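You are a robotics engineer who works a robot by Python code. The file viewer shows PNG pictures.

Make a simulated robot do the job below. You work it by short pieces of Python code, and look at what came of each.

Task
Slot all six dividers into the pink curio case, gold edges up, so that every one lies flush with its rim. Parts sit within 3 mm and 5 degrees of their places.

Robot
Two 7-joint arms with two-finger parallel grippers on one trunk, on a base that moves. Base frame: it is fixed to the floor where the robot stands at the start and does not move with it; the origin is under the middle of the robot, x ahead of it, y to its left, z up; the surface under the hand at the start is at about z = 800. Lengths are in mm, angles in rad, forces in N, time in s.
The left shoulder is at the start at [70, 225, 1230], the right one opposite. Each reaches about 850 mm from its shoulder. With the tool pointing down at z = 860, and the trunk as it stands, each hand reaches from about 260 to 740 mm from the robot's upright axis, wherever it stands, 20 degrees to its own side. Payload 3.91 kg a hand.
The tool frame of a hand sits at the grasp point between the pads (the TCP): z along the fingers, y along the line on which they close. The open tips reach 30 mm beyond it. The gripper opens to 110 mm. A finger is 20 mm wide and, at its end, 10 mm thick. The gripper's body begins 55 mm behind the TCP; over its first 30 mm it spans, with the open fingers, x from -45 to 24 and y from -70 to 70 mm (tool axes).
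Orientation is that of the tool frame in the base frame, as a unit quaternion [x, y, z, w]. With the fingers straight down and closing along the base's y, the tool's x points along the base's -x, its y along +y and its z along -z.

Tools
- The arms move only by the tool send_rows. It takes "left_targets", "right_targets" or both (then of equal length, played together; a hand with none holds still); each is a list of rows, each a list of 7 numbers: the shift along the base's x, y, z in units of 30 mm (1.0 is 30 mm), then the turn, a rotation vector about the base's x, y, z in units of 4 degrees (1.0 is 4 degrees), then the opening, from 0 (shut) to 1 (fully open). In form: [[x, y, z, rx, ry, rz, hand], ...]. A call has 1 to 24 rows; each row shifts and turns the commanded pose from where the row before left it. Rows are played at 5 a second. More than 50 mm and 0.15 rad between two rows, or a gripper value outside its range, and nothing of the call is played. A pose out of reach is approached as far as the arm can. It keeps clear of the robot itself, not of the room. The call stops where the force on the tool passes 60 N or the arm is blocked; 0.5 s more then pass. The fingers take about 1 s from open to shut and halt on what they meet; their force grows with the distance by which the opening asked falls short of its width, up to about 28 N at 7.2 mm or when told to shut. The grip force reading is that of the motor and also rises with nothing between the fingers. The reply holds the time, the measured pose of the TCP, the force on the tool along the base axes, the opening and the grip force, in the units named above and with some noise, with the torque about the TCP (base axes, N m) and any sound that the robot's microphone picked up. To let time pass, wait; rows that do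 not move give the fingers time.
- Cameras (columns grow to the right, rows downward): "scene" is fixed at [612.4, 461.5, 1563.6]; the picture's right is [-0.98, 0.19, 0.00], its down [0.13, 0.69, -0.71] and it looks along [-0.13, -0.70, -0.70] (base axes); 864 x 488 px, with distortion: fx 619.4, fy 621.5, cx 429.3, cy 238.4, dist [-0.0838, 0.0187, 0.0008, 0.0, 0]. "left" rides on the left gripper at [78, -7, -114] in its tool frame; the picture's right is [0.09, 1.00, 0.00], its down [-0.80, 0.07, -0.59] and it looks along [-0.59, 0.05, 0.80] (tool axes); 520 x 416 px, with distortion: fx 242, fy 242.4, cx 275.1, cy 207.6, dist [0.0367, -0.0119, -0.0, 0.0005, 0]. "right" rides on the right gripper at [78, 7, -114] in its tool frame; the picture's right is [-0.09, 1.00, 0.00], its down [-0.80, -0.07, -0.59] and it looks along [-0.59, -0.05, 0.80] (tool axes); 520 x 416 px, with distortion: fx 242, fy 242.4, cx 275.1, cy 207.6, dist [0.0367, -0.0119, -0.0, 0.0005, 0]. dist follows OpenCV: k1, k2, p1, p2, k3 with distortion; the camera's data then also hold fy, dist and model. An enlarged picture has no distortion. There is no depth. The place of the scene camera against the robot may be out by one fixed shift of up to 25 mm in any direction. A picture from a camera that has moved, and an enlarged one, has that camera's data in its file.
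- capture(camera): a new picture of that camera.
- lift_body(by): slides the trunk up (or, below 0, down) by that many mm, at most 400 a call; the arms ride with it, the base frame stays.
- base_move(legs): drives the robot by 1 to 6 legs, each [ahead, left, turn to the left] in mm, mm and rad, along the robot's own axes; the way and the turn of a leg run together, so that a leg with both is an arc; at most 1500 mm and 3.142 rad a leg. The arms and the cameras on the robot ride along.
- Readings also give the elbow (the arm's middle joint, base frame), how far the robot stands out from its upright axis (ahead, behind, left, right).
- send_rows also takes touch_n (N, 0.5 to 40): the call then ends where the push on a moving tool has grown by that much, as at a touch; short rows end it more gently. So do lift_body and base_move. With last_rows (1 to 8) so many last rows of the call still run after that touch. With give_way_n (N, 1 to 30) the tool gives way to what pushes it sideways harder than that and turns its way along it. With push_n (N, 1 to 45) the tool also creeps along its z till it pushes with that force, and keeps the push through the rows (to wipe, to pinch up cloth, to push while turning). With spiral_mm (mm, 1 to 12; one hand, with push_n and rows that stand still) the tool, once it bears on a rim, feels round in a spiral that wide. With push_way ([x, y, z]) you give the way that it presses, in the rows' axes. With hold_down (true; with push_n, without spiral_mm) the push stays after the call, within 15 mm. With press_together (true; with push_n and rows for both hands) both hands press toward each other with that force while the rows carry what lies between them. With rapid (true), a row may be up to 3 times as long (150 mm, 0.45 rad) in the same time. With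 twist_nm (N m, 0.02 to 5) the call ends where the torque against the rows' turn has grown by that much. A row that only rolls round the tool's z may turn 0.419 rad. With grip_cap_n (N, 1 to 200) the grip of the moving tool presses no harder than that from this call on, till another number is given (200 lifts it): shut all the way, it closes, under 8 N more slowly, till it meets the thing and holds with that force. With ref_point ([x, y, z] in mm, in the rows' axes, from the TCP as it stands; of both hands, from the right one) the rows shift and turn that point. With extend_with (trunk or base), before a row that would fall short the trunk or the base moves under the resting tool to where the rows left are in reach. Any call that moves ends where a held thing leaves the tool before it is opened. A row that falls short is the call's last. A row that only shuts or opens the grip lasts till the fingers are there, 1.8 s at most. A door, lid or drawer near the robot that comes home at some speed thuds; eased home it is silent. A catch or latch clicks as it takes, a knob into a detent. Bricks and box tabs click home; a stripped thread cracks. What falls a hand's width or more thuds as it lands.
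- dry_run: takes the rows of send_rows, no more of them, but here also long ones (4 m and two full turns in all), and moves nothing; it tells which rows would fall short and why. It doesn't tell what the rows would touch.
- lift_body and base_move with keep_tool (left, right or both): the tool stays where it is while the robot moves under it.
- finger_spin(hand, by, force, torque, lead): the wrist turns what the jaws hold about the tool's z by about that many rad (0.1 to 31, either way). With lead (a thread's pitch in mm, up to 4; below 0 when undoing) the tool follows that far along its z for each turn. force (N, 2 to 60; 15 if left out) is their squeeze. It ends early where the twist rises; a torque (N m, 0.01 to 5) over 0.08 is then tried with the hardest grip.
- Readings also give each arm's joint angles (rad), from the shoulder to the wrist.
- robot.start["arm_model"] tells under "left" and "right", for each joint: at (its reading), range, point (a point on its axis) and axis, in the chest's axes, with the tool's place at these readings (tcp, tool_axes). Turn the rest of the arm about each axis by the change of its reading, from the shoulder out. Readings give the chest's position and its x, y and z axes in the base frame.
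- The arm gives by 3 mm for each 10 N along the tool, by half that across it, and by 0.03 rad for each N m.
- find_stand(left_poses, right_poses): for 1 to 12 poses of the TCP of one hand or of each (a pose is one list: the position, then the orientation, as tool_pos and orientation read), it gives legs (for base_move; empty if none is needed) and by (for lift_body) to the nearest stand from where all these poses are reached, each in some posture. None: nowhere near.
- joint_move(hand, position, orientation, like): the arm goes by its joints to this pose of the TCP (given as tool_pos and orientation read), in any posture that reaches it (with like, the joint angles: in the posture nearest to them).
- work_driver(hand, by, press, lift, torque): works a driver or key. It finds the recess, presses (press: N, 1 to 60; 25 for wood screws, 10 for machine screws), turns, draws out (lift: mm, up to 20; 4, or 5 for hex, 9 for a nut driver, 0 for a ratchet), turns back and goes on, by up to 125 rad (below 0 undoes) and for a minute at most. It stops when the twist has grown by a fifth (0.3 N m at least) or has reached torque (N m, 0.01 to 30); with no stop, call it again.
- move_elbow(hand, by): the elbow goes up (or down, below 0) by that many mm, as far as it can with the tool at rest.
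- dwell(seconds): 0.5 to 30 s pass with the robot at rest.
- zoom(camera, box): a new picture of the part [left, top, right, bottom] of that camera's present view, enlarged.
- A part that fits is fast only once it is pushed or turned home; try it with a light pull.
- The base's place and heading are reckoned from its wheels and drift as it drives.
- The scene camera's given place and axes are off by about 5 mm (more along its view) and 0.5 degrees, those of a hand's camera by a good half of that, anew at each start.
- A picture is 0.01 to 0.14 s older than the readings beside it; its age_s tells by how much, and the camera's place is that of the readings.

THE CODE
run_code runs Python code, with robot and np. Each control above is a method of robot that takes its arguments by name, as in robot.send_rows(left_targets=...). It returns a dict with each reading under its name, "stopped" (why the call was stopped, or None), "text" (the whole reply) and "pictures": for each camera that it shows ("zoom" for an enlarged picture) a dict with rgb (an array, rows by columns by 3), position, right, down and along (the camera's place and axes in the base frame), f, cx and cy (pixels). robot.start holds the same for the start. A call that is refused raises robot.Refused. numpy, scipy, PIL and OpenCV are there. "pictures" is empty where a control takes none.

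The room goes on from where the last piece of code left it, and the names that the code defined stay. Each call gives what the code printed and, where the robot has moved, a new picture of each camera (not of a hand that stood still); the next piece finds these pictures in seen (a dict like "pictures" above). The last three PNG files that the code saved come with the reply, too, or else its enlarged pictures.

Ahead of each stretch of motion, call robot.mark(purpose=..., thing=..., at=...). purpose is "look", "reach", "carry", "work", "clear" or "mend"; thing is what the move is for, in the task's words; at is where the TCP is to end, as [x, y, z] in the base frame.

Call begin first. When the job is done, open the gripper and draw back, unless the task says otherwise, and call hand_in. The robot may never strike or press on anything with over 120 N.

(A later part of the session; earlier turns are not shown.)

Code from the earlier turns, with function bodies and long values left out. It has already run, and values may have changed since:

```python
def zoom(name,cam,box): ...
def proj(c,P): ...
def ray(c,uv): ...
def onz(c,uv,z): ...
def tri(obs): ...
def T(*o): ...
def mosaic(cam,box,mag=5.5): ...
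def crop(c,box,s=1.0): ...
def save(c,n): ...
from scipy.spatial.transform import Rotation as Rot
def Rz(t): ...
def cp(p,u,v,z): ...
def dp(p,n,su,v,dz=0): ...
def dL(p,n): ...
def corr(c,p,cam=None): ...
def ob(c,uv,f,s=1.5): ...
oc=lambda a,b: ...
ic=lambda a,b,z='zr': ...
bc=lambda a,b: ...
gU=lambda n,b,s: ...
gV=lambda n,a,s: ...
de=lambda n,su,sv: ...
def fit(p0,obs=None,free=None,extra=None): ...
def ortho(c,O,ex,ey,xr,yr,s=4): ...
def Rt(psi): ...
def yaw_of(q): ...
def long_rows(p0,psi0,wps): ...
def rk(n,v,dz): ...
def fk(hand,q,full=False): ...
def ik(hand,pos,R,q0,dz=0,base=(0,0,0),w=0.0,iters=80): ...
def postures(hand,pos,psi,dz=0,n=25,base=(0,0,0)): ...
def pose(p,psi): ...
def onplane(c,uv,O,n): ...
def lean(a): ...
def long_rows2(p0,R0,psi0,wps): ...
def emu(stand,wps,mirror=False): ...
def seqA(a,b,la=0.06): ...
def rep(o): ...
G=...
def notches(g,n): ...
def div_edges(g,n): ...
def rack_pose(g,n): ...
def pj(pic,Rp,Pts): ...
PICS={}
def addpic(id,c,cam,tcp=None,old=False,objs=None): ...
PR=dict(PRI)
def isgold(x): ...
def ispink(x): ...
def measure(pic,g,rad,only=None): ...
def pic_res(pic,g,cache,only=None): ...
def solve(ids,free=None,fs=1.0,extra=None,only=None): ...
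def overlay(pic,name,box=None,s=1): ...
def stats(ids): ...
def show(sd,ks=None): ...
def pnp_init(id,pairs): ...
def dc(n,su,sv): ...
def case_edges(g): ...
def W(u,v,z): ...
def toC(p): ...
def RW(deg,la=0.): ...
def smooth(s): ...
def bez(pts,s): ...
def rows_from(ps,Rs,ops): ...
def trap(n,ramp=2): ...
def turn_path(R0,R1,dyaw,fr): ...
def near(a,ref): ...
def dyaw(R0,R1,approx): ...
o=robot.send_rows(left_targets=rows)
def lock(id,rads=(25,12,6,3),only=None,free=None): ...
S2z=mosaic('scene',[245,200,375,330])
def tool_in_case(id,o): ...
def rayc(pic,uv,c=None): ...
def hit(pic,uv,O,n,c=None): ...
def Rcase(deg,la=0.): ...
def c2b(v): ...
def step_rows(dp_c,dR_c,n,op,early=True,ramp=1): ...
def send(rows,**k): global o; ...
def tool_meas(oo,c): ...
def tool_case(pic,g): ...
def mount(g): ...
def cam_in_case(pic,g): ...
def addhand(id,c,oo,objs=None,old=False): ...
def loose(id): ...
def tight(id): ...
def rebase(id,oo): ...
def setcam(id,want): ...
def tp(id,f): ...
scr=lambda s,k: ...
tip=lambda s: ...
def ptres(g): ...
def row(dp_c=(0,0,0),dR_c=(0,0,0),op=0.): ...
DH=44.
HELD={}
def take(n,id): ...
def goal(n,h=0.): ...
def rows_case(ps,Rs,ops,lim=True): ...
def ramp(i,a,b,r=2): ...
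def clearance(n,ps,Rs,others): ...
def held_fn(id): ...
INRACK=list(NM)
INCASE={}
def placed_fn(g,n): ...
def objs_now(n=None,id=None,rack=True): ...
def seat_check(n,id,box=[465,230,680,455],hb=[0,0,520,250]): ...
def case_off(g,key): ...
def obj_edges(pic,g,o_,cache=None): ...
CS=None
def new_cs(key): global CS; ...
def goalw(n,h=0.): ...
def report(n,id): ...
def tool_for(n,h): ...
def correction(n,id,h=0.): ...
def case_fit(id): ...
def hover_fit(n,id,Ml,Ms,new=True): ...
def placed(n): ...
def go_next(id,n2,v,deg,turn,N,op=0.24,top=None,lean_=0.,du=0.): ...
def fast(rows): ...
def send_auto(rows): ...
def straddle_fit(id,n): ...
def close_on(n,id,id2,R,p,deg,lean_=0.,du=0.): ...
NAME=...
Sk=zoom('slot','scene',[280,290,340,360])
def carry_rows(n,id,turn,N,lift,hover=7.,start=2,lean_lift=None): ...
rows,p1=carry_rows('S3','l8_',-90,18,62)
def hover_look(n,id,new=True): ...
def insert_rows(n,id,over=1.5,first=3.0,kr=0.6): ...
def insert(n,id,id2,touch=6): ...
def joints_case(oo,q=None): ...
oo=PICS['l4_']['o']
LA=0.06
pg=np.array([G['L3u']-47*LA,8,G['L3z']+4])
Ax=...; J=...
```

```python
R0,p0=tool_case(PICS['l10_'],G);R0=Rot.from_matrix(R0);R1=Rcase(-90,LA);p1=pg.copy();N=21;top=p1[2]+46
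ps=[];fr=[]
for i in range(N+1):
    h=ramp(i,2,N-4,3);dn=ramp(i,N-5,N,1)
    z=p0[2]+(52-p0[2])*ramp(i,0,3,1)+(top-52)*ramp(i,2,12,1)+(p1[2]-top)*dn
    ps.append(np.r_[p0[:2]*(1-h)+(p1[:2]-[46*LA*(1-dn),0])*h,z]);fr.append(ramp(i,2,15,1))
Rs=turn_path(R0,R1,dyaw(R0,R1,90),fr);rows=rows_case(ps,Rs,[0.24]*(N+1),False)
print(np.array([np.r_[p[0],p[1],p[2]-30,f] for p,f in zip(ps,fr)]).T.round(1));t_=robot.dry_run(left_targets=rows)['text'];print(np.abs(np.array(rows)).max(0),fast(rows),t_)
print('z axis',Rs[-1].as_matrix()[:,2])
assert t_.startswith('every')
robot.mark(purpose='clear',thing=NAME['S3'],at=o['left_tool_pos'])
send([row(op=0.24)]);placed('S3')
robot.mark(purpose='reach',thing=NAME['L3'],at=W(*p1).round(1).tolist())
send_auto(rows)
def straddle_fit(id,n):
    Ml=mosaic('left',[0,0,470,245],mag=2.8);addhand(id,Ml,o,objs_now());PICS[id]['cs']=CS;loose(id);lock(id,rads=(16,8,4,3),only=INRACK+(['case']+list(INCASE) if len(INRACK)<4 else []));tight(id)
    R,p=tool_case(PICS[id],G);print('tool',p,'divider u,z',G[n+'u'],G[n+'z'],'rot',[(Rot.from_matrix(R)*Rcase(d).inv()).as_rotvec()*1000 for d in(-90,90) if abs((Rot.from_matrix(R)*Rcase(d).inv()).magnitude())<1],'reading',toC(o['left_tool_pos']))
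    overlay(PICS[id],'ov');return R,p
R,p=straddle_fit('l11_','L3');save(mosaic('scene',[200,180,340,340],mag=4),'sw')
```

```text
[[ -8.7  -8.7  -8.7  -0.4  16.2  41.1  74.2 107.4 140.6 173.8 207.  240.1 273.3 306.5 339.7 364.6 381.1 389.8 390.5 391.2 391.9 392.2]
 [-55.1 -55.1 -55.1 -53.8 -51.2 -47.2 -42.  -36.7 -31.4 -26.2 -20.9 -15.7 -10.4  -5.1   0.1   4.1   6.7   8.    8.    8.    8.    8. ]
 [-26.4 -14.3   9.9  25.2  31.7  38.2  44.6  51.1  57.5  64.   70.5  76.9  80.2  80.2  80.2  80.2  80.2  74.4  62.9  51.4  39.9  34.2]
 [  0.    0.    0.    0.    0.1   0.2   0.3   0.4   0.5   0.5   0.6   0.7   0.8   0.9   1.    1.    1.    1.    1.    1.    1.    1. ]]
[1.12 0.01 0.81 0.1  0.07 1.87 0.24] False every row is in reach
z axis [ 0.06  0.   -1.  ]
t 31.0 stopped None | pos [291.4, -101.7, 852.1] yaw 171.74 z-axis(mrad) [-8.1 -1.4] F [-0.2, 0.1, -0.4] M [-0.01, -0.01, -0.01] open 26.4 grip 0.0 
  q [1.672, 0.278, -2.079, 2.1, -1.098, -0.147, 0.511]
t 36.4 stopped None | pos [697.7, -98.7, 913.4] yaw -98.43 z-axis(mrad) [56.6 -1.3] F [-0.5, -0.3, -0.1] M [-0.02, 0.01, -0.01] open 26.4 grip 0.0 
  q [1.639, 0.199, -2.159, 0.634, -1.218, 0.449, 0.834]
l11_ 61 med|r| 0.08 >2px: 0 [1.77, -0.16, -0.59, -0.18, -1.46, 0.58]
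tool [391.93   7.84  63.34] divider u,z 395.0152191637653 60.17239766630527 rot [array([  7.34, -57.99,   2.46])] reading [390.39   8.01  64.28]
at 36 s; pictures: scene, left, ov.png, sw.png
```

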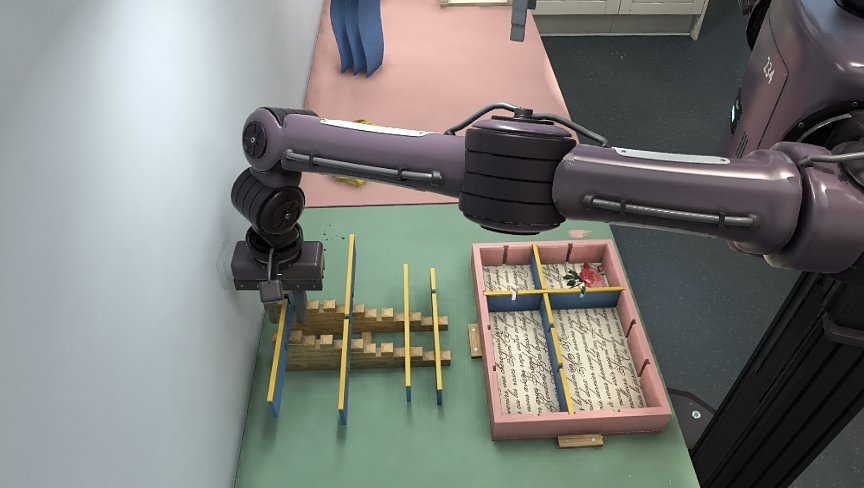

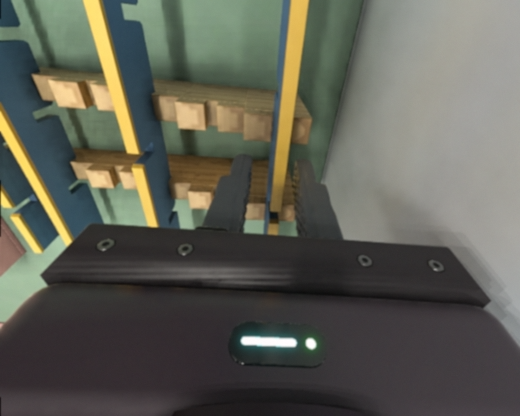

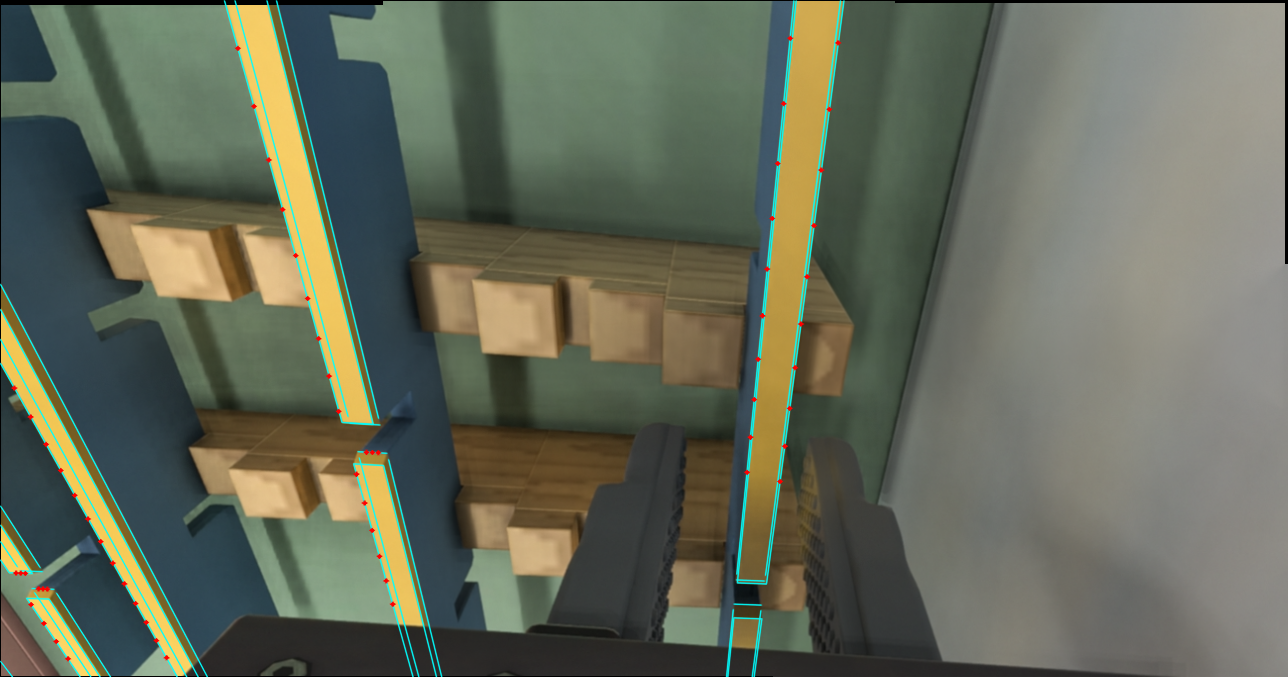

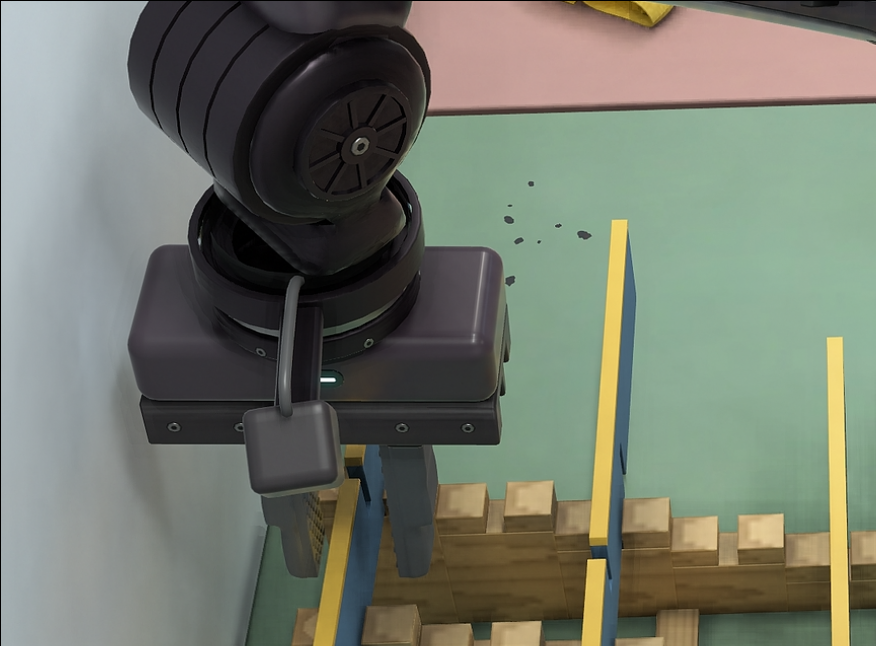

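```python
def take(n,id):
    R,p=tool_case(PICS[id],G);Rd,pd=rack_pose(G,n);Rr=R.T@Rd;pr=R.T@(pd-p)
    ly=Rr[:,1]*[1,0,1];ly/=np.linalg.norm(ly);lx=np.array([0,np.sign(Rr[1,0]),0.]);Rr=np.stack([lx,ly,np.cross(lx,ly)],1)
    HELD[n]=(Rr,pr*[1,0,1]+[0,-0.15,0]);print('in hand',pr,'pitch',ly[2]*1000)
robot.mark(purpose='reach',thing=NAME['L3'],at=o['left_tool_pos'])
send([row(op=0)])
id2='l12_';Ml=mosaic('left',[0,0,470,245],mag=2.8);addhand(id2,Ml,o,{k:v for k,v in objs_now().items() if k!='L3'});PICS[id2]['cs']=CS;loose(id2)
lock(id2,rads=(12,6,3));tight(id2);R,p=tool_case(PICS[id2],G);print('tool',p,(Rot.from_matrix(R)*Rcase(-90,LA).inv()).as_rotvec()*1000)
take('L3',id2)
for k in range(6):G['L3h%d'%k]=0.
PICS[id2]['objs']['L3']=held_fn(id2);overlay(PICS[id2],'ov');del PICS[id2]['objs']['L3']
rows,p1=carry_rows('L3',id2,-180,24,50,lean_lift=True)
```

```text
t 37.1 stopped None | pos [698.2, -99.2, 913.6] yaw -98.42 z-axis(mrad) [55.3  0.2] F [0.8, -0.6, 0.4] M [0.01, -0.02, 0.0] open 5.7 grip 27.7 
  q [1.637, 0.192, -2.164, 0.623, -1.22, 0.456, 0.829]
l12_ 40 med|r| 0.08 >2px: 0 [1.1, -0.18, -1.21, -0.33, 1.46, 0.46]
tool [392.2    7.31  63.  ] [8.4  4.69 2.45]
in hand [-7.41  2.64  2.91] pitch 8.523437799108049
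clear [(999, 394), (999, 394), (10, 392), (23, 383), (46, 370), (29, 360), (29, 355), (29, 355), (30, 353), (30, 348), (31, 340), (31, 328), (31, 310), (50, 288), (45, 261), (42, 229), (37, 192), (31, 151), (26, 106), (21, 60), (17, 17), (12, -17), (8, -37), (6, -44)]
[0.85 0.1  0.42 0.13 0.07 2.65 0.  ] True every row is in reach
at 37 s; pictures: scene, left, ov.png
```

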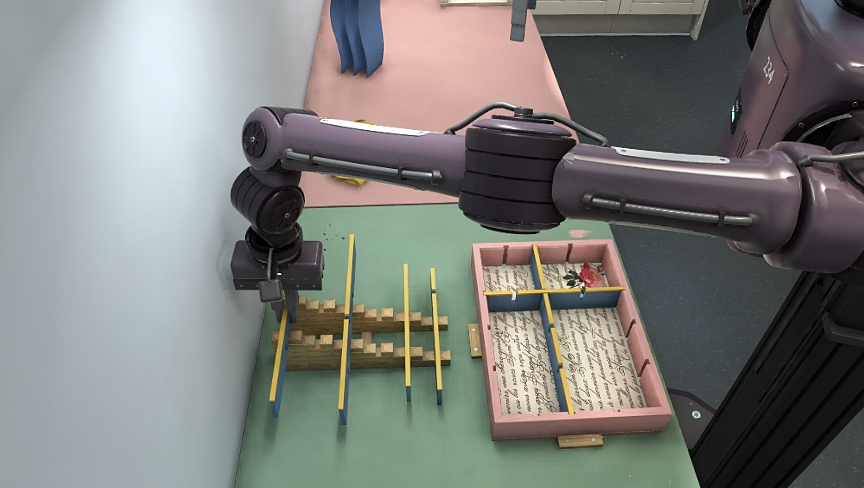

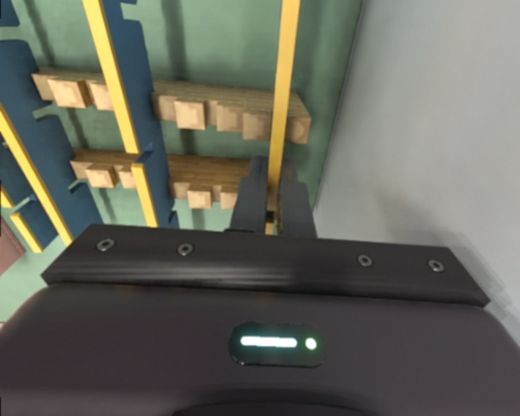

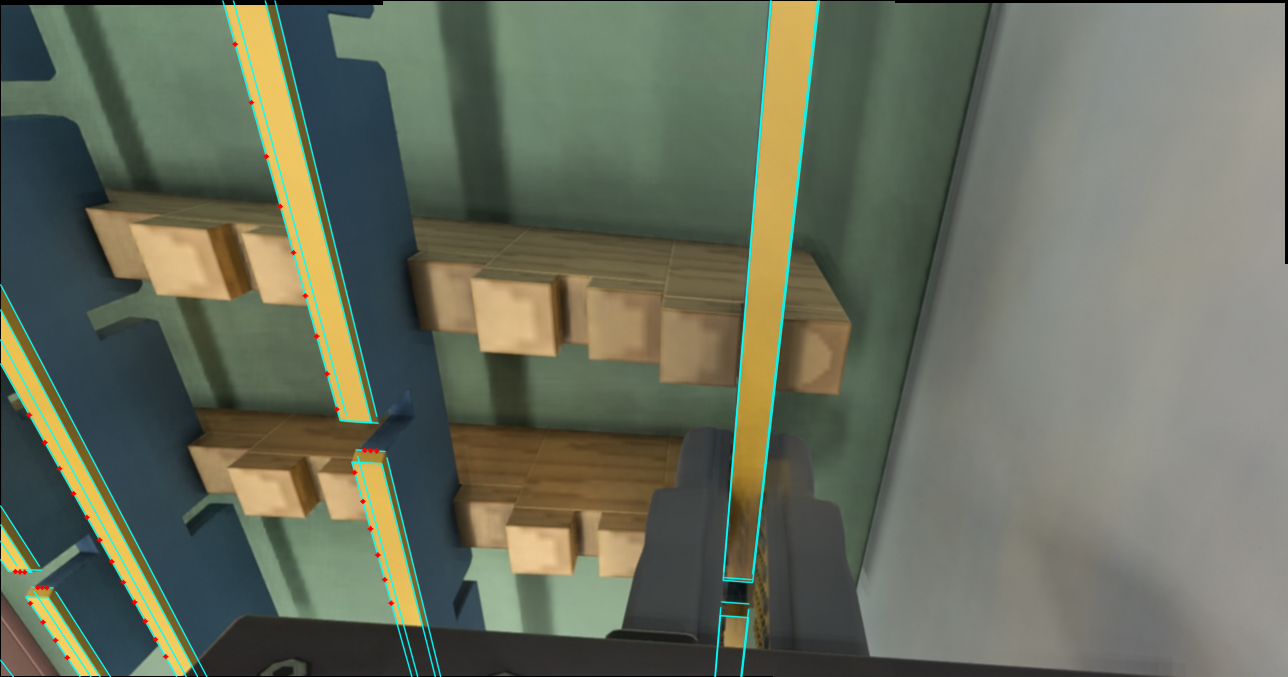

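```python
rows,p1=carry_rows('L3','l12_',-180,24,52,start=3,lean_lift=True)
robot.mark(purpose='carry',thing=NAME['L3'],at=W(*p1).round(1).tolist())
send_auto(rows);print(toC(o['left_tool_pos']),p1);hover_look('L3','l13_')
```

```text
clear [(999, 394), (999, 394), (11, 393), (24, 391), (36, 382), (52, 368), (31, 358), (31, 353), (31, 352), (32, 350), (32, 344), (33, 334), (33, 319), (31, 299), (46, 272), (42, 241), (38, 204), (32, 161), (27, 115), (22, 66), (17, 21), (12, -15), (9, -37), (6, -44)]
[0.9  0.1  0.43 0.13 0.07 2.81 0.  ] True every row is in reach
t 42.8 stopped None | pos [263.6, -48.4, 903.4] yaw 81.56 z-axis(mrad) [-5.6  0.4] F [0.2, 0.3, -0.2] M [-0.01, -0.01, -0.04] open 5.6 grip 28.2 
  q [1.901, 0.321, -2.126, 2.395, -1.035, -0.094, -0.864]
[-46.37  -6.66  54.28] [-44.92  -7.42  53.97]
  placed L2 [-0.04, 0.07, -0.06, -0.5, 0.36, -1.41]
  placed S3 [-0.52, -0.08, 0.08, 0.07, 0.65, 1.69]
l13_ 216 med|r| 0.20 >2px: 3 [0.19, -1.25, -0.2, 1.66, 0.3, -0.22]
l13_ 235 med|r| 0.21 >2px: 5 [0.21, -1.25, -0.2, 1.56, 0.39, -0.2]
sl13_ 410 med|r| 0.09 >2px: 1 
  lower corner at [-46.7 154.6   7.5] off (u,v) [-1.85 -0.04]
  lower corner at [ -46.3 -154.8    5.6] off (u,v) [-1.54 -0.03]
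  centre [-46.2   -0.36  50.55] turn needed mrad [-6.05 -6.72 -1.01] in-hand change [-0.16, 0.04, 0.5, -0.75, 1.81, 0.48] case [0.21, -0.05, 0.17]
at 43 s; pictures: scene, left, ov1.png, ov2.png
```

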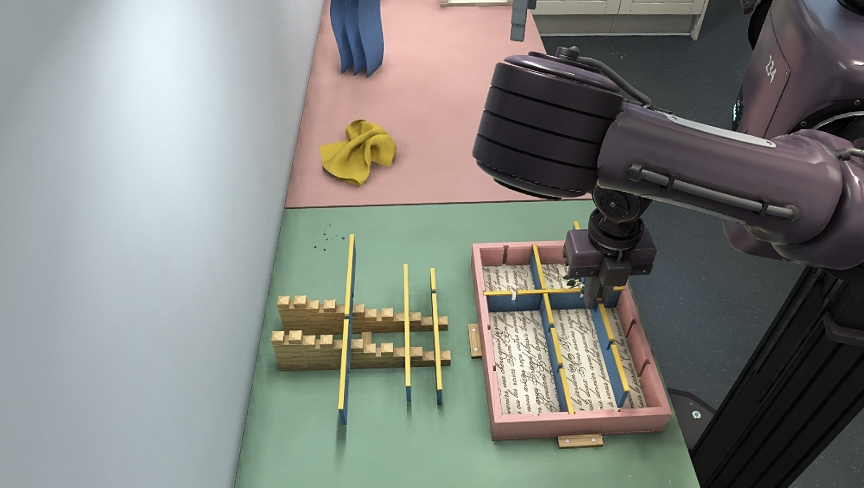

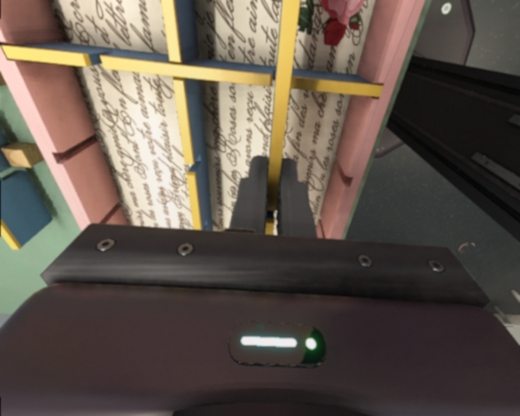

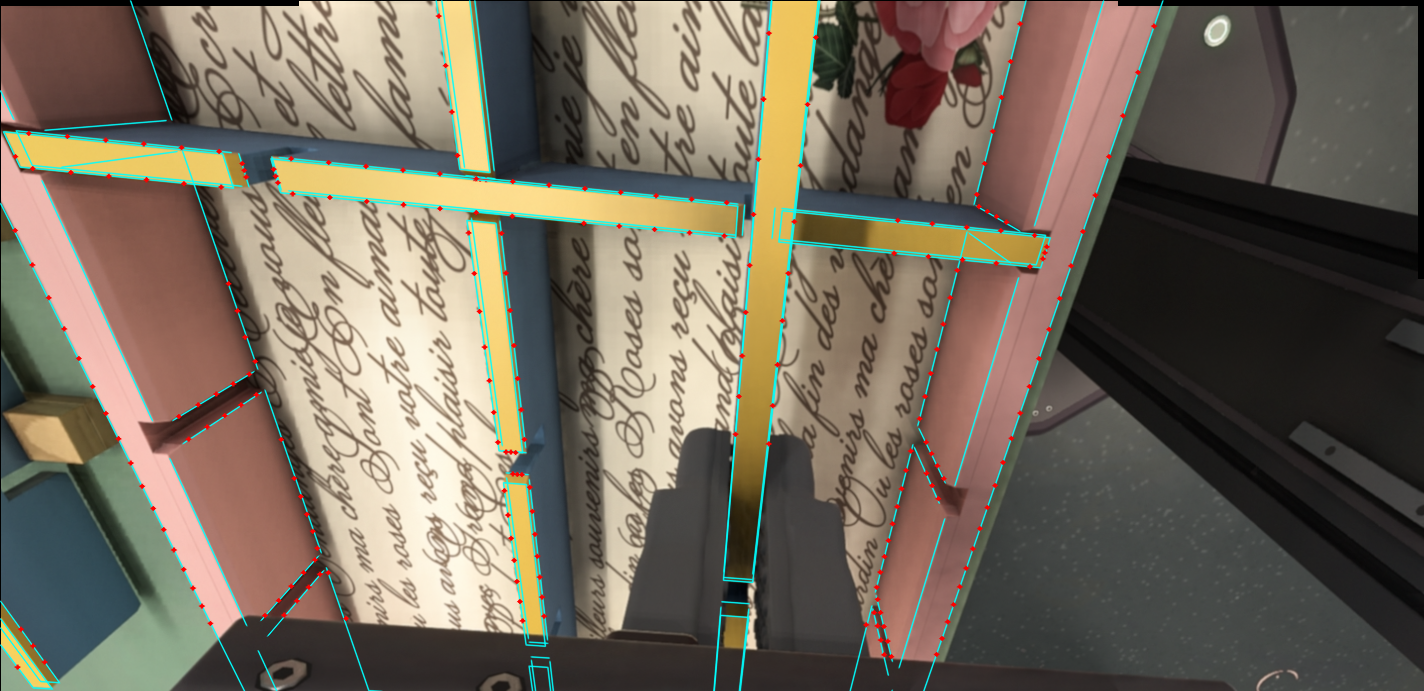

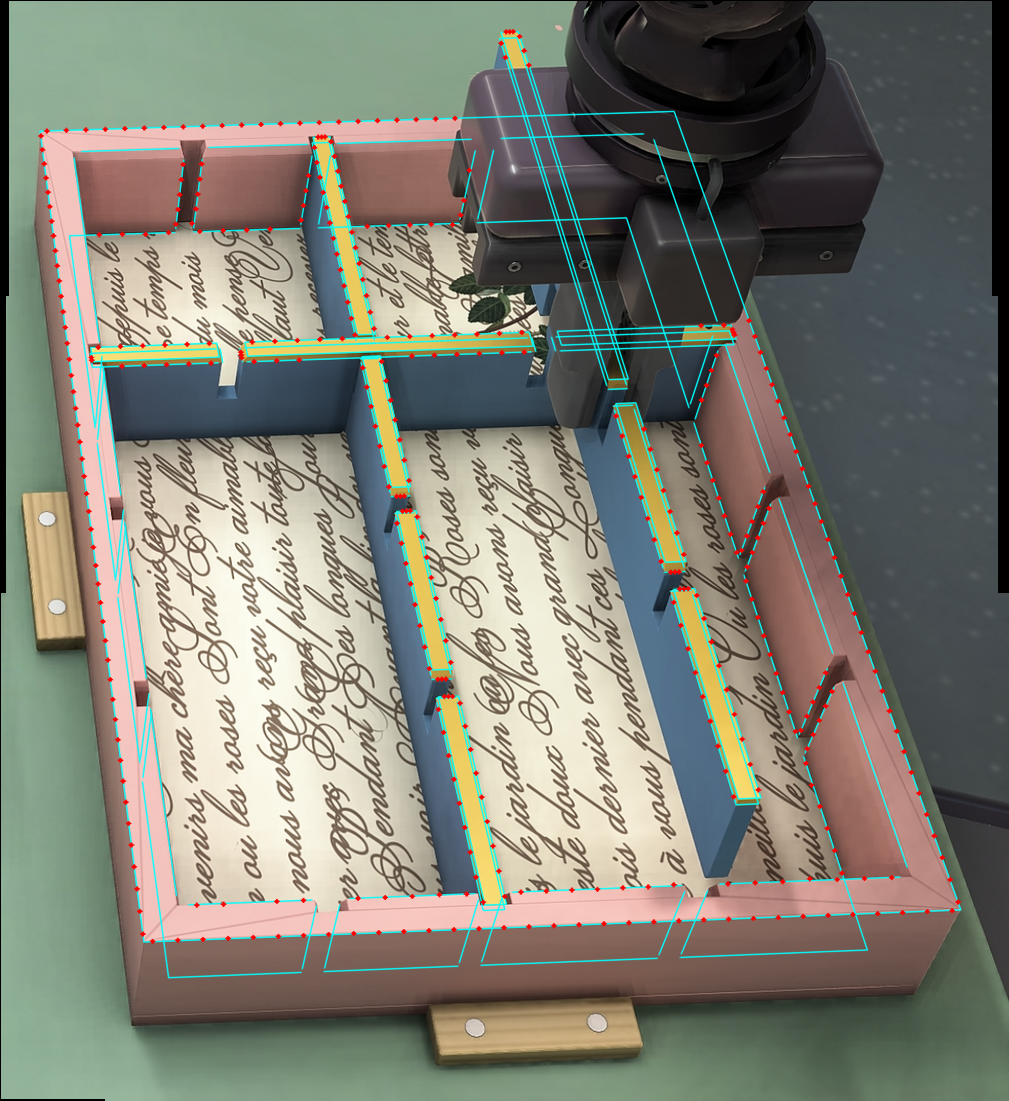

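```python
def insert_rows(n,id,over=1.5,first=2.0,kr=0.7):
    d,r=correction(n,id);print('shift',d,'turn',r*1000)
    rows=[row((d[0],d[1],-first),r*kr),row((0,0,-3.5))];rest=d[2]+first+3.5-over;k=int(np.ceil(-rest/5))
    return rows+[row((0,0,rest/k))]*k,d
insert('L3','l13_','l14_')
```

```text
shift [  1.37   0.32 -50.51] turn [-6.05 -6.72 -1.01]
t 44.9 stopped stopped in row 8 (left hand): the force on the tool changed by as much as was asked; the commanded pose now lies on the row's line, as far along as the tool got | pos [266.4, -50.0, 880.6] yaw 81.08 z-axis(mrad) [ 2.6 -3. ] F [1.0, 0.3, 0.7] M [-0.07, -0.02, 0.05] open 5.6 grip 28.1 
  q [1.862, 0.29, -2.183, 2.356, -0.998, -0.157, -0.895]
went down 22.799999999999955 of 50.50792246945885
at 45 s; pictures: scene, left
```

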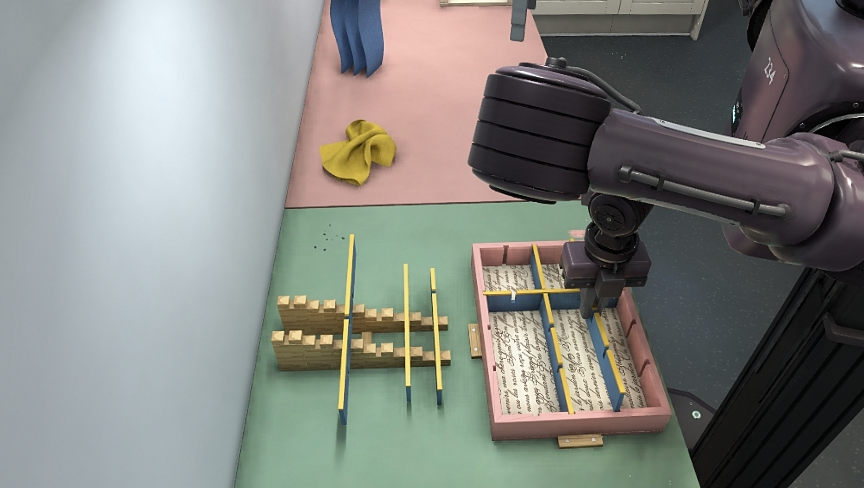

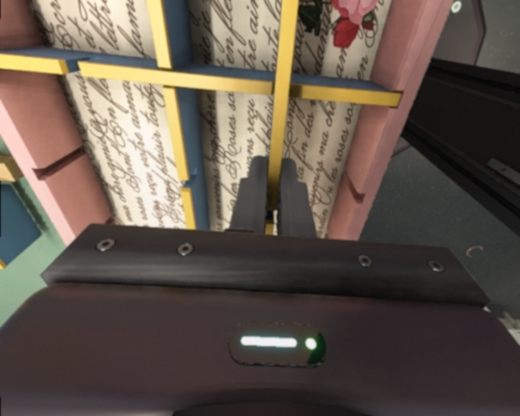

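```python
hover_look('L3','l14_',new=False);print(correction('L3','l14_'))
```

```text
placed L2 [0.02, -0.15, 0.08, -0.28, 0.36, -1.23]
  placed S3 [0.16, -0.25, 0.13, 0.16, -0.58, -0.71]
l14_ 187 med|r| 0.43 >2px: 5 [-0.33, -0.18, -0.29, 4.54, 0.65, 0.41]
l14_ 203 med|r| 0.45 >2px: 7 [-0.36, -0.18, -0.28, 4.44, 0.46, 0.43]
sl14_ 359 med|r| 0.09 >2px: 7 
  lower corner at [-43.2 154.5 -14. ] off (u,v) [ 1.57 -0.17]
  lower corner at [ -44.6 -154.9  -17.4] off (u,v) [ 0.17 -0.15]
  centre [-43.97  -0.69  28.33] turn needed mrad [-10.92   0.78   4.53] in-hand change [0.0, 0.04, -0.3, -1.14, -2.15, -1.6] case [0.21, -0.04, 0.1]
(array([ -0.8 ,   0.67, -28.25]), array([-0.01,  0.  ,  0.  ]))
at 45 s; pictures: ov1.png, ov2.png
```

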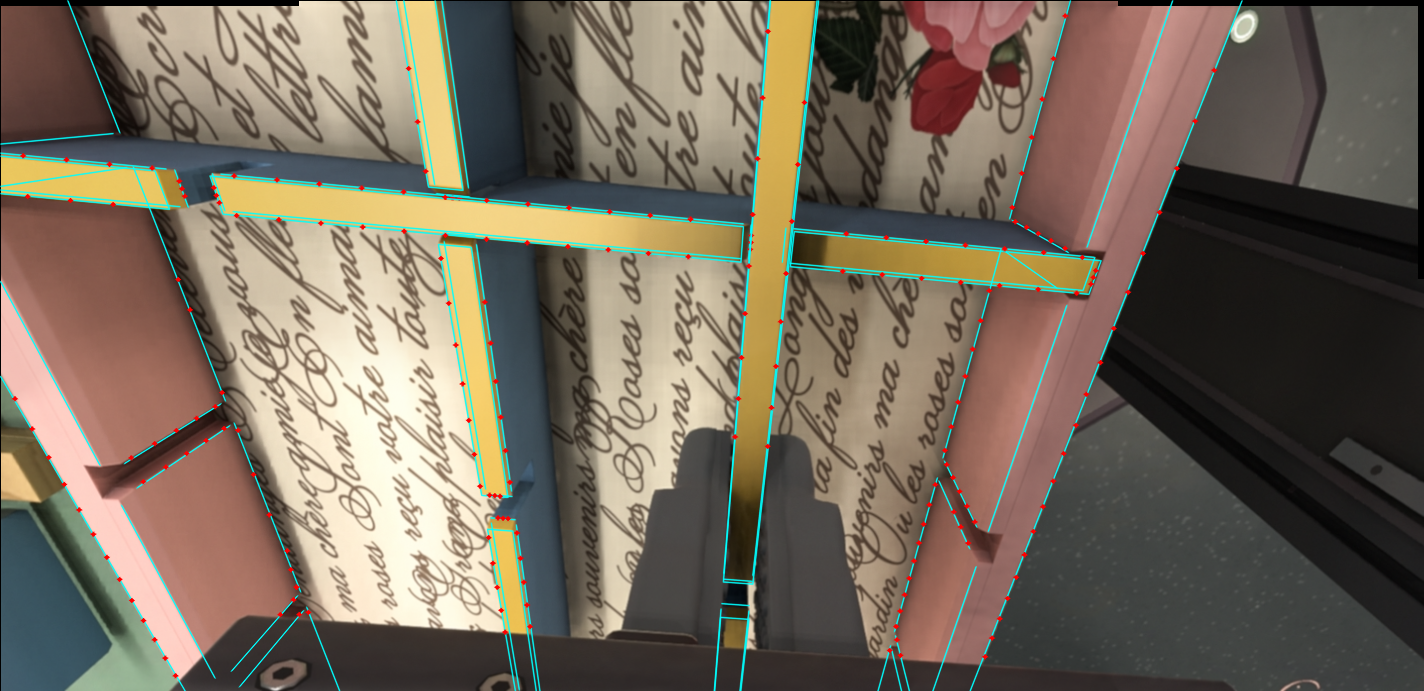

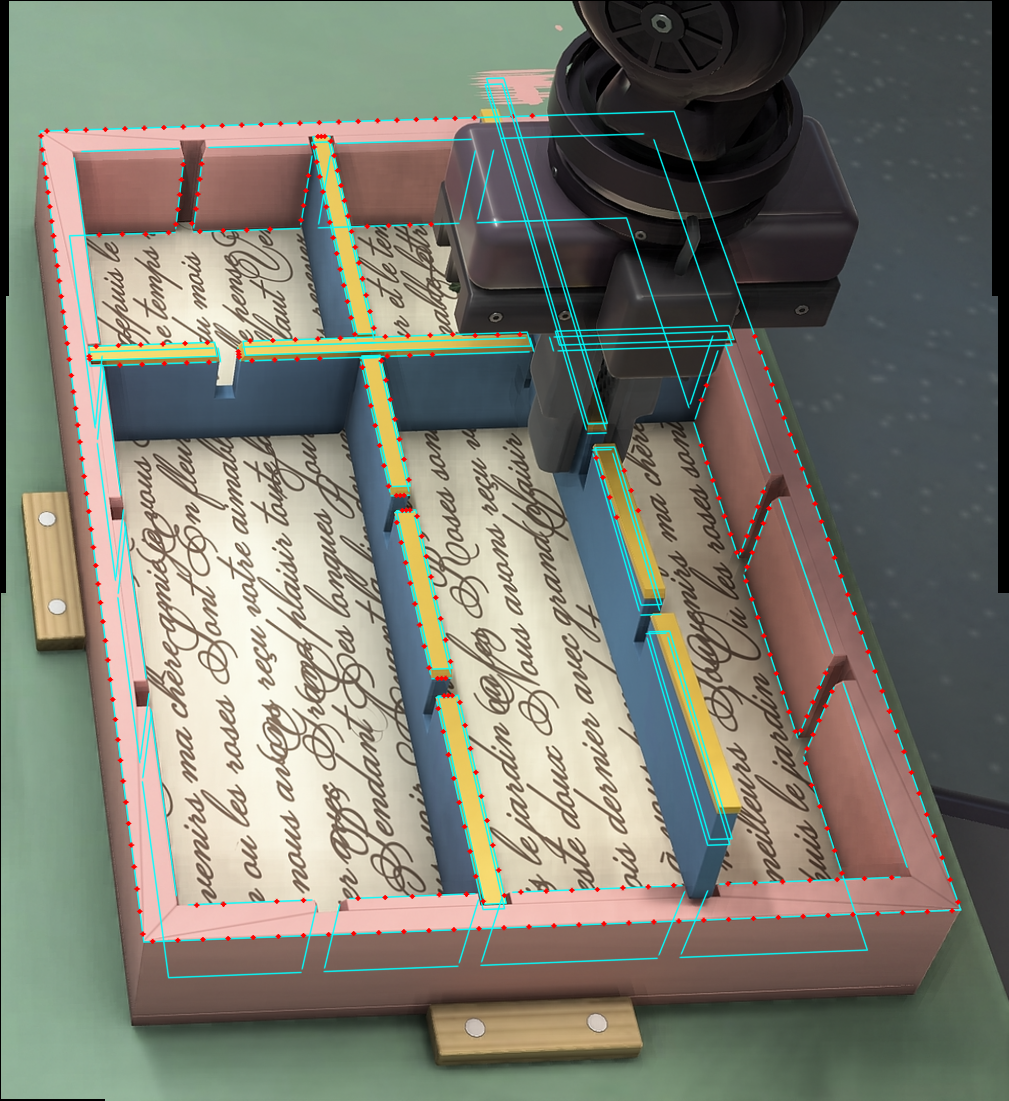

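```python
n='L3';id='l14_'
for k,s in enumerate([4,0.3,4,5,200,2]):PR['L3h%d'%k]=(0,s)
fr=[id+str(k) for k in range(6)]+[n+'h%d'%k for k in range(6)]
best=None
for a in(-110,110):
    G['L3h4']=a;R,p=held_fn(id)(G,n);print(a,pj(PICS['s'+id],cam_in_case(PICS['s'+id],G),np.array([p+R@[0,-154.7,0],p+R@[0,154.7,0]])))
Sm=mosaic('scene',[580,385,660,425]);save(Sm,'Sm')
```

```text
-110 [[732.82 803.34]
 [487.81 112.77]]
110 [[706.47 868.46]
 [503.04  44.08]]
at 45 s; pictures: Sm.png
```

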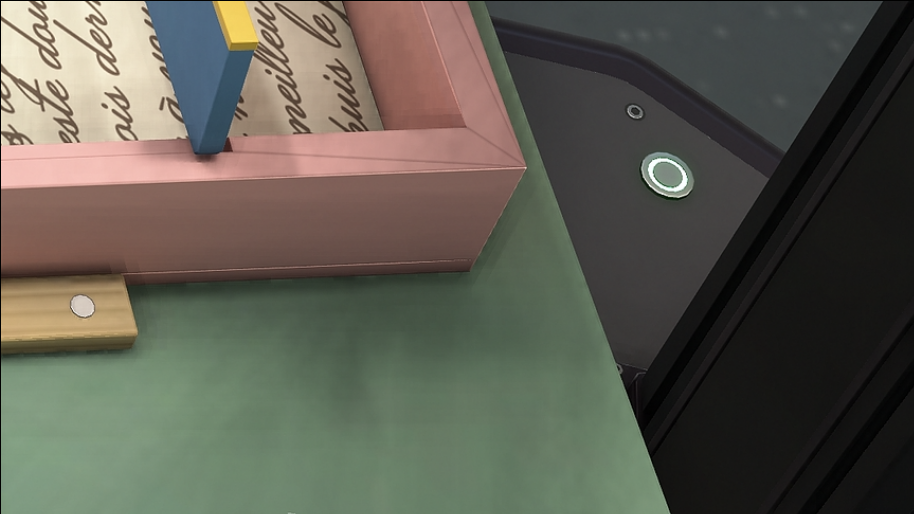

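```python
G['L3h4']=-105.;G['L3h0']=0.
for rad in(12,8,4,3):
    measure(PICS[id],G,rad);measure(PICS['s'+id],G,rad);solve([id,'s'+id],free=fr,fs=max(1,rad/3))
stats([id,'s'+id]);report(n,id);overlay(PICS['s'+id],'ov2');overlay(PICS[id],'ov1')
R,p=tool_case(PICS[id],G);print('tool',p,(Rot.from_matrix(R)*Rcase(90).inv()).as_rotvec()*1000)
R,p=tool_case(PICS['l13_'],G);print('tool before',p,(Rot.from_matrix(R)*Rcase(90).inv()).as_rotvec()*1000)
Rd,pd=held_fn(id)(G,n)
for y in(-154.7,154.7):
    for z in(0,-44): print(y,z,pd+Rd@[0,y,z])
```

```text
l14_ 204 med|r| 0.37 >2px: 4 [-0.36, -0.13, -0.3, 3.09, 0.37, 0.25]
sl14_ 399 med|r| 0.09 >2px: 1 
  lower corner at [-42.9 157.4   1.1] off (u,v) [1.94 2.76]
  lower corner at [ -44.9 -150.2  -32.2] off (u,v) [-0.08  4.56]
  centre [-43.97  -1.12  28.23] turn needed mrad [-107.74    1.89    6.61] in-hand change [0.47, 0.03, -0.23, -0.62, -100.3, 0.42] case [0.21, -0.04, 0.1]
tool [-44.14  -8.05  30.92] [-1.08 -2.18 -6.21]
tool before [-46.28  -7.92  53.97] [-0.66  5.97  1.69]
-154.7 0 [-42.98 152.68  44.86]
-154.7 -44 [-42.88 157.42   1.12]
154.7 0 [ -44.96 -154.92   11.59]
154.7 -44 [ -44.86 -150.18  -32.15]
at 45 s; pictures: ov2.png, ov1.png
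```

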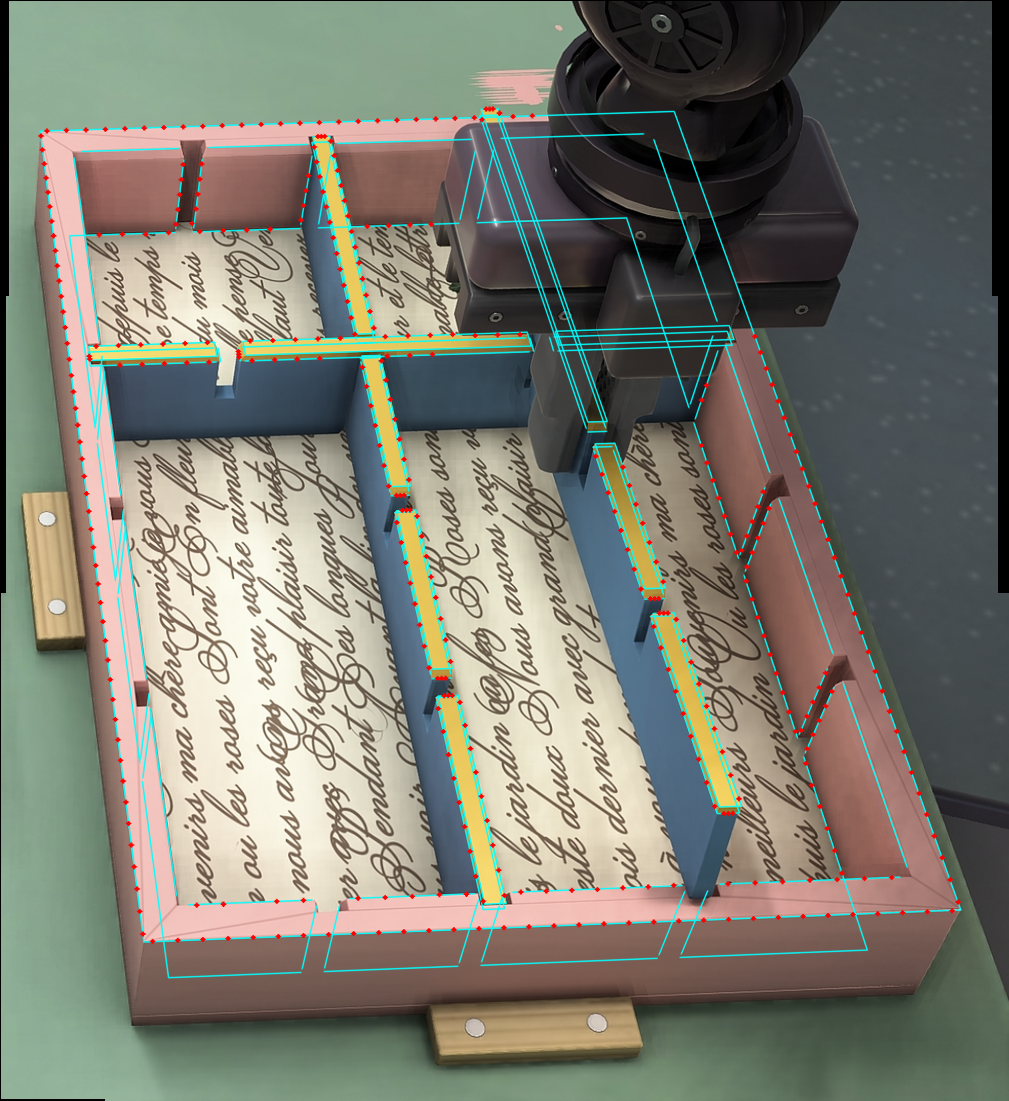

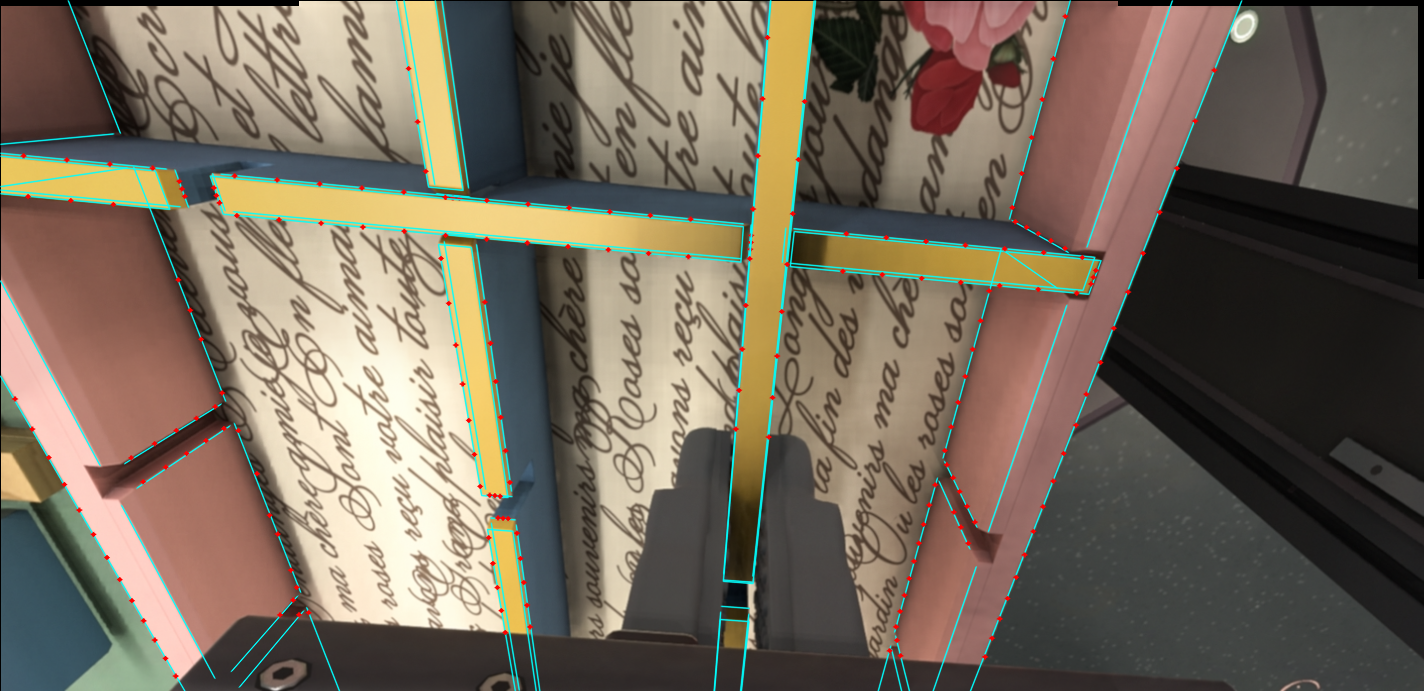

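```python
Rr,pr=HELD['L3'];e=np.array([G['L3h%d'%k] for k in range(6)])
HELD['L3']=(Rot.from_rotvec(e[3:]/1000).as_matrix()@Rr,pr+e[:3])
for k in range(6):G['L3h%d'%k]=0.
for i in('l13_','sl13_'): PICS[i]['meas'].pop('L3',None)
Rd,pd=held_fn('l14_')(G,'L3');Rg,pg_=goalw('L3');loc=np.array([0,-G['Ll']/2,-DH])
c0=pd+Rd@loc;c1=pg_+Rg@loc;rv=Rot.from_matrix(Rg@Rd.T).as_rotvec();Rr,pr=HELD['L3']
ps=[];Rs=[]
for f,g_,zc in [(0,0,c0[2]),(0.12,0.0,3),(0.38,0.1,5.5),(0.66,0.45,8.5),(0.9,0.85,11.5),(1,1,12.5),(1,1,10),(1,1,6),(1,1,3.5)]:
    R=Rot.from_rotvec(rv*f).as_matrix()@Rd;c=np.r_[c0[:2]*(1-g_)+c1[:2]*g_,zc];p=c-R@loc
    Rt_=R@Rr.T;ps.append(p-Rt_@pr);Rs.append(Rot.from_matrix(Rt_))
    lo=p+R@[0,G['Ll']/2,-DH];hi=p+R@[0,G['Ll']/2,0];print(c.round(1),'far low',lo.round(1),'far end at rim %.1f'%(lo[1]+(hi[1]-lo[1])*np.clip(-lo[2]/44,0,1)),'tcp',ps[-1].round(1))
rows=rows_case(ps,Rs,[0]*len(ps));print(robot.dry_run(left_targets=rows)['text'])
for k in(5,8):
    q,e,m,el=ik('left',W(*ps[k]),Rz(G['TH']/1000)@Rs[k].as_matrix(),o['left_joint angles'],base=(3,0,-0.466));print(q,e)
print(o['chest position'],o['trunk travel left (down, up)'])
```

```text
[-42.9 157.4   1.1] far low [ -44.9 -150.2  -32.2] far end at rim -153.6 tcp [-44.1  -8.   30.9]
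[-42.9 157.4   3. ] far low [ -44.6 -150.6  -26.3] far end at rim -153.1 tcp [-44.   -7.6  34.9]
[-43.1 157.1   5.5] far low [ -44.3 -151.6  -15.2] far end at rim -152.6 tcp [-43.9  -7.   42. ]
[-43.8 156.2   8.5] far low [ -44.4 -153.    -2.8] far end at rim -153.1 tcp [-44.2  -6.8  50. ]
[-44.5 155.1  11.5] far low [ -44.7 -154.3    8.2] far end at rim -154.3 tcp [-44.7  -6.7  57.2]
[-44.8 154.6  12.5] far low [ -44.8 -154.7   12.5] far end at rim -154.7 tcp [-44.9  -6.6  59.9]
[-44.8 154.6  10. ] far low [ -44.8 -154.7   10. ] far end at rim -154.7 tcp [-44.9  -6.6  57.4]
[-44.8 154.6   6. ] far low [ -44.8 -154.7    6. ] far end at rim -154.7 tcp [-44.9  -6.6  53.4]
[-44.8 154.6   3.5] far low [ -44.8 -154.7    3.5] far end at rim -154.7 tcp [-44.9  -6.6  50.9]
every row is in reach
[ 1.92  0.42 -2.16  2.44 -0.95 -0.17 -0.94] 2.4531230807254232e-08
[ 1.9   0.41 -2.18  2.43 -0.94 -0.2  -0.95] 1.908635017966971e-08
[3.0, -4.2, 1228.0] [-724.0, 216.0]
at 45 s; pictures: scene
```

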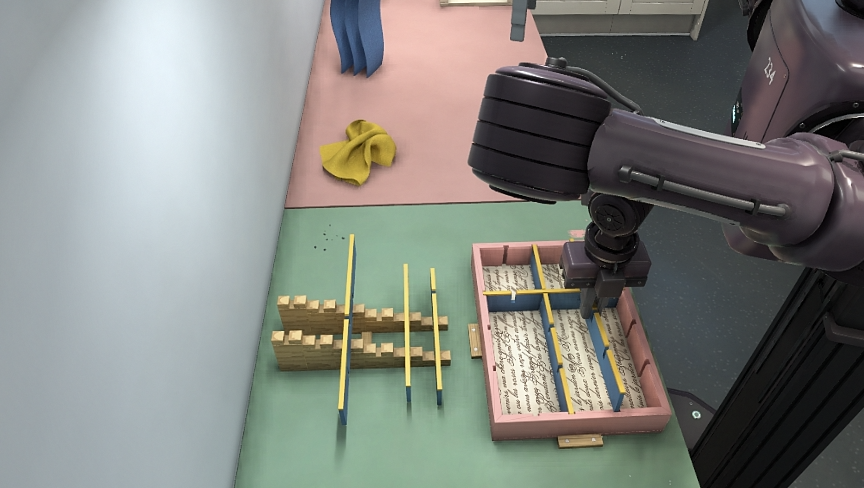

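```python
ps[-1]=ps[-1]+[0,0,0.7];rows=rows_case(ps,Rs,[0]*len(ps))
robot.mark(purpose='mend',thing=NAME['L3'],at=W(*ps[-1]).round(1).tolist())
send(rows)
for k,s in enumerate([1,0.3,1,5,15,2]):PR['L3h%d'%k]=(0,s)
hover_look('L3','l15_',new=False)
```

```text
t 46.9 stopped None | pos [264.9, -46.7, 900.5] yaw 81.89 z-axis(mrad) [ -19.5 -114.7] F [0.3, -0.3, -0.2] M [-0.02, 0.01, 0.02] open 5.6 grip 28.2 
  q [1.904, 0.433, -2.176, 2.454, -0.944, -0.209, -0.946]
  placed L2 [0.01, -0.13, 0.07, -0.32, 0.34, -1.24]
  placed S3 [0.11, -0.01, -0.05, 0.12, 0.02, 0.04]
l15_ 196 med|r| 0.20 >2px: 3 [0.33, -1.06, -0.07, 3.7, 1.16, -1.76]
l15_ 215 med|r| 0.21 >2px: 3 [0.33, -1.06, -0.07, 3.72, 1.16, -1.76]
sl15_ 393 med|r| 0.08 >2px: 1 
  lower corner at [-46.1 155.1   2.7] off (u,v) [-1.25  0.52]
  lower corner at [ -44.6 -154.2    3.8] off (u,v) [0.16 0.53]
  centre [-45.04   0.62  47.23] turn needed mrad [ 3.68 -7.01 -4.52] in-hand change [0.01, 0.02, 0.28, -0.43, -1.58, -0.0] case [0.22, -0.06, 0.13]
at 47 s; pictures: scene, left, ov1.png, ov2.png
```

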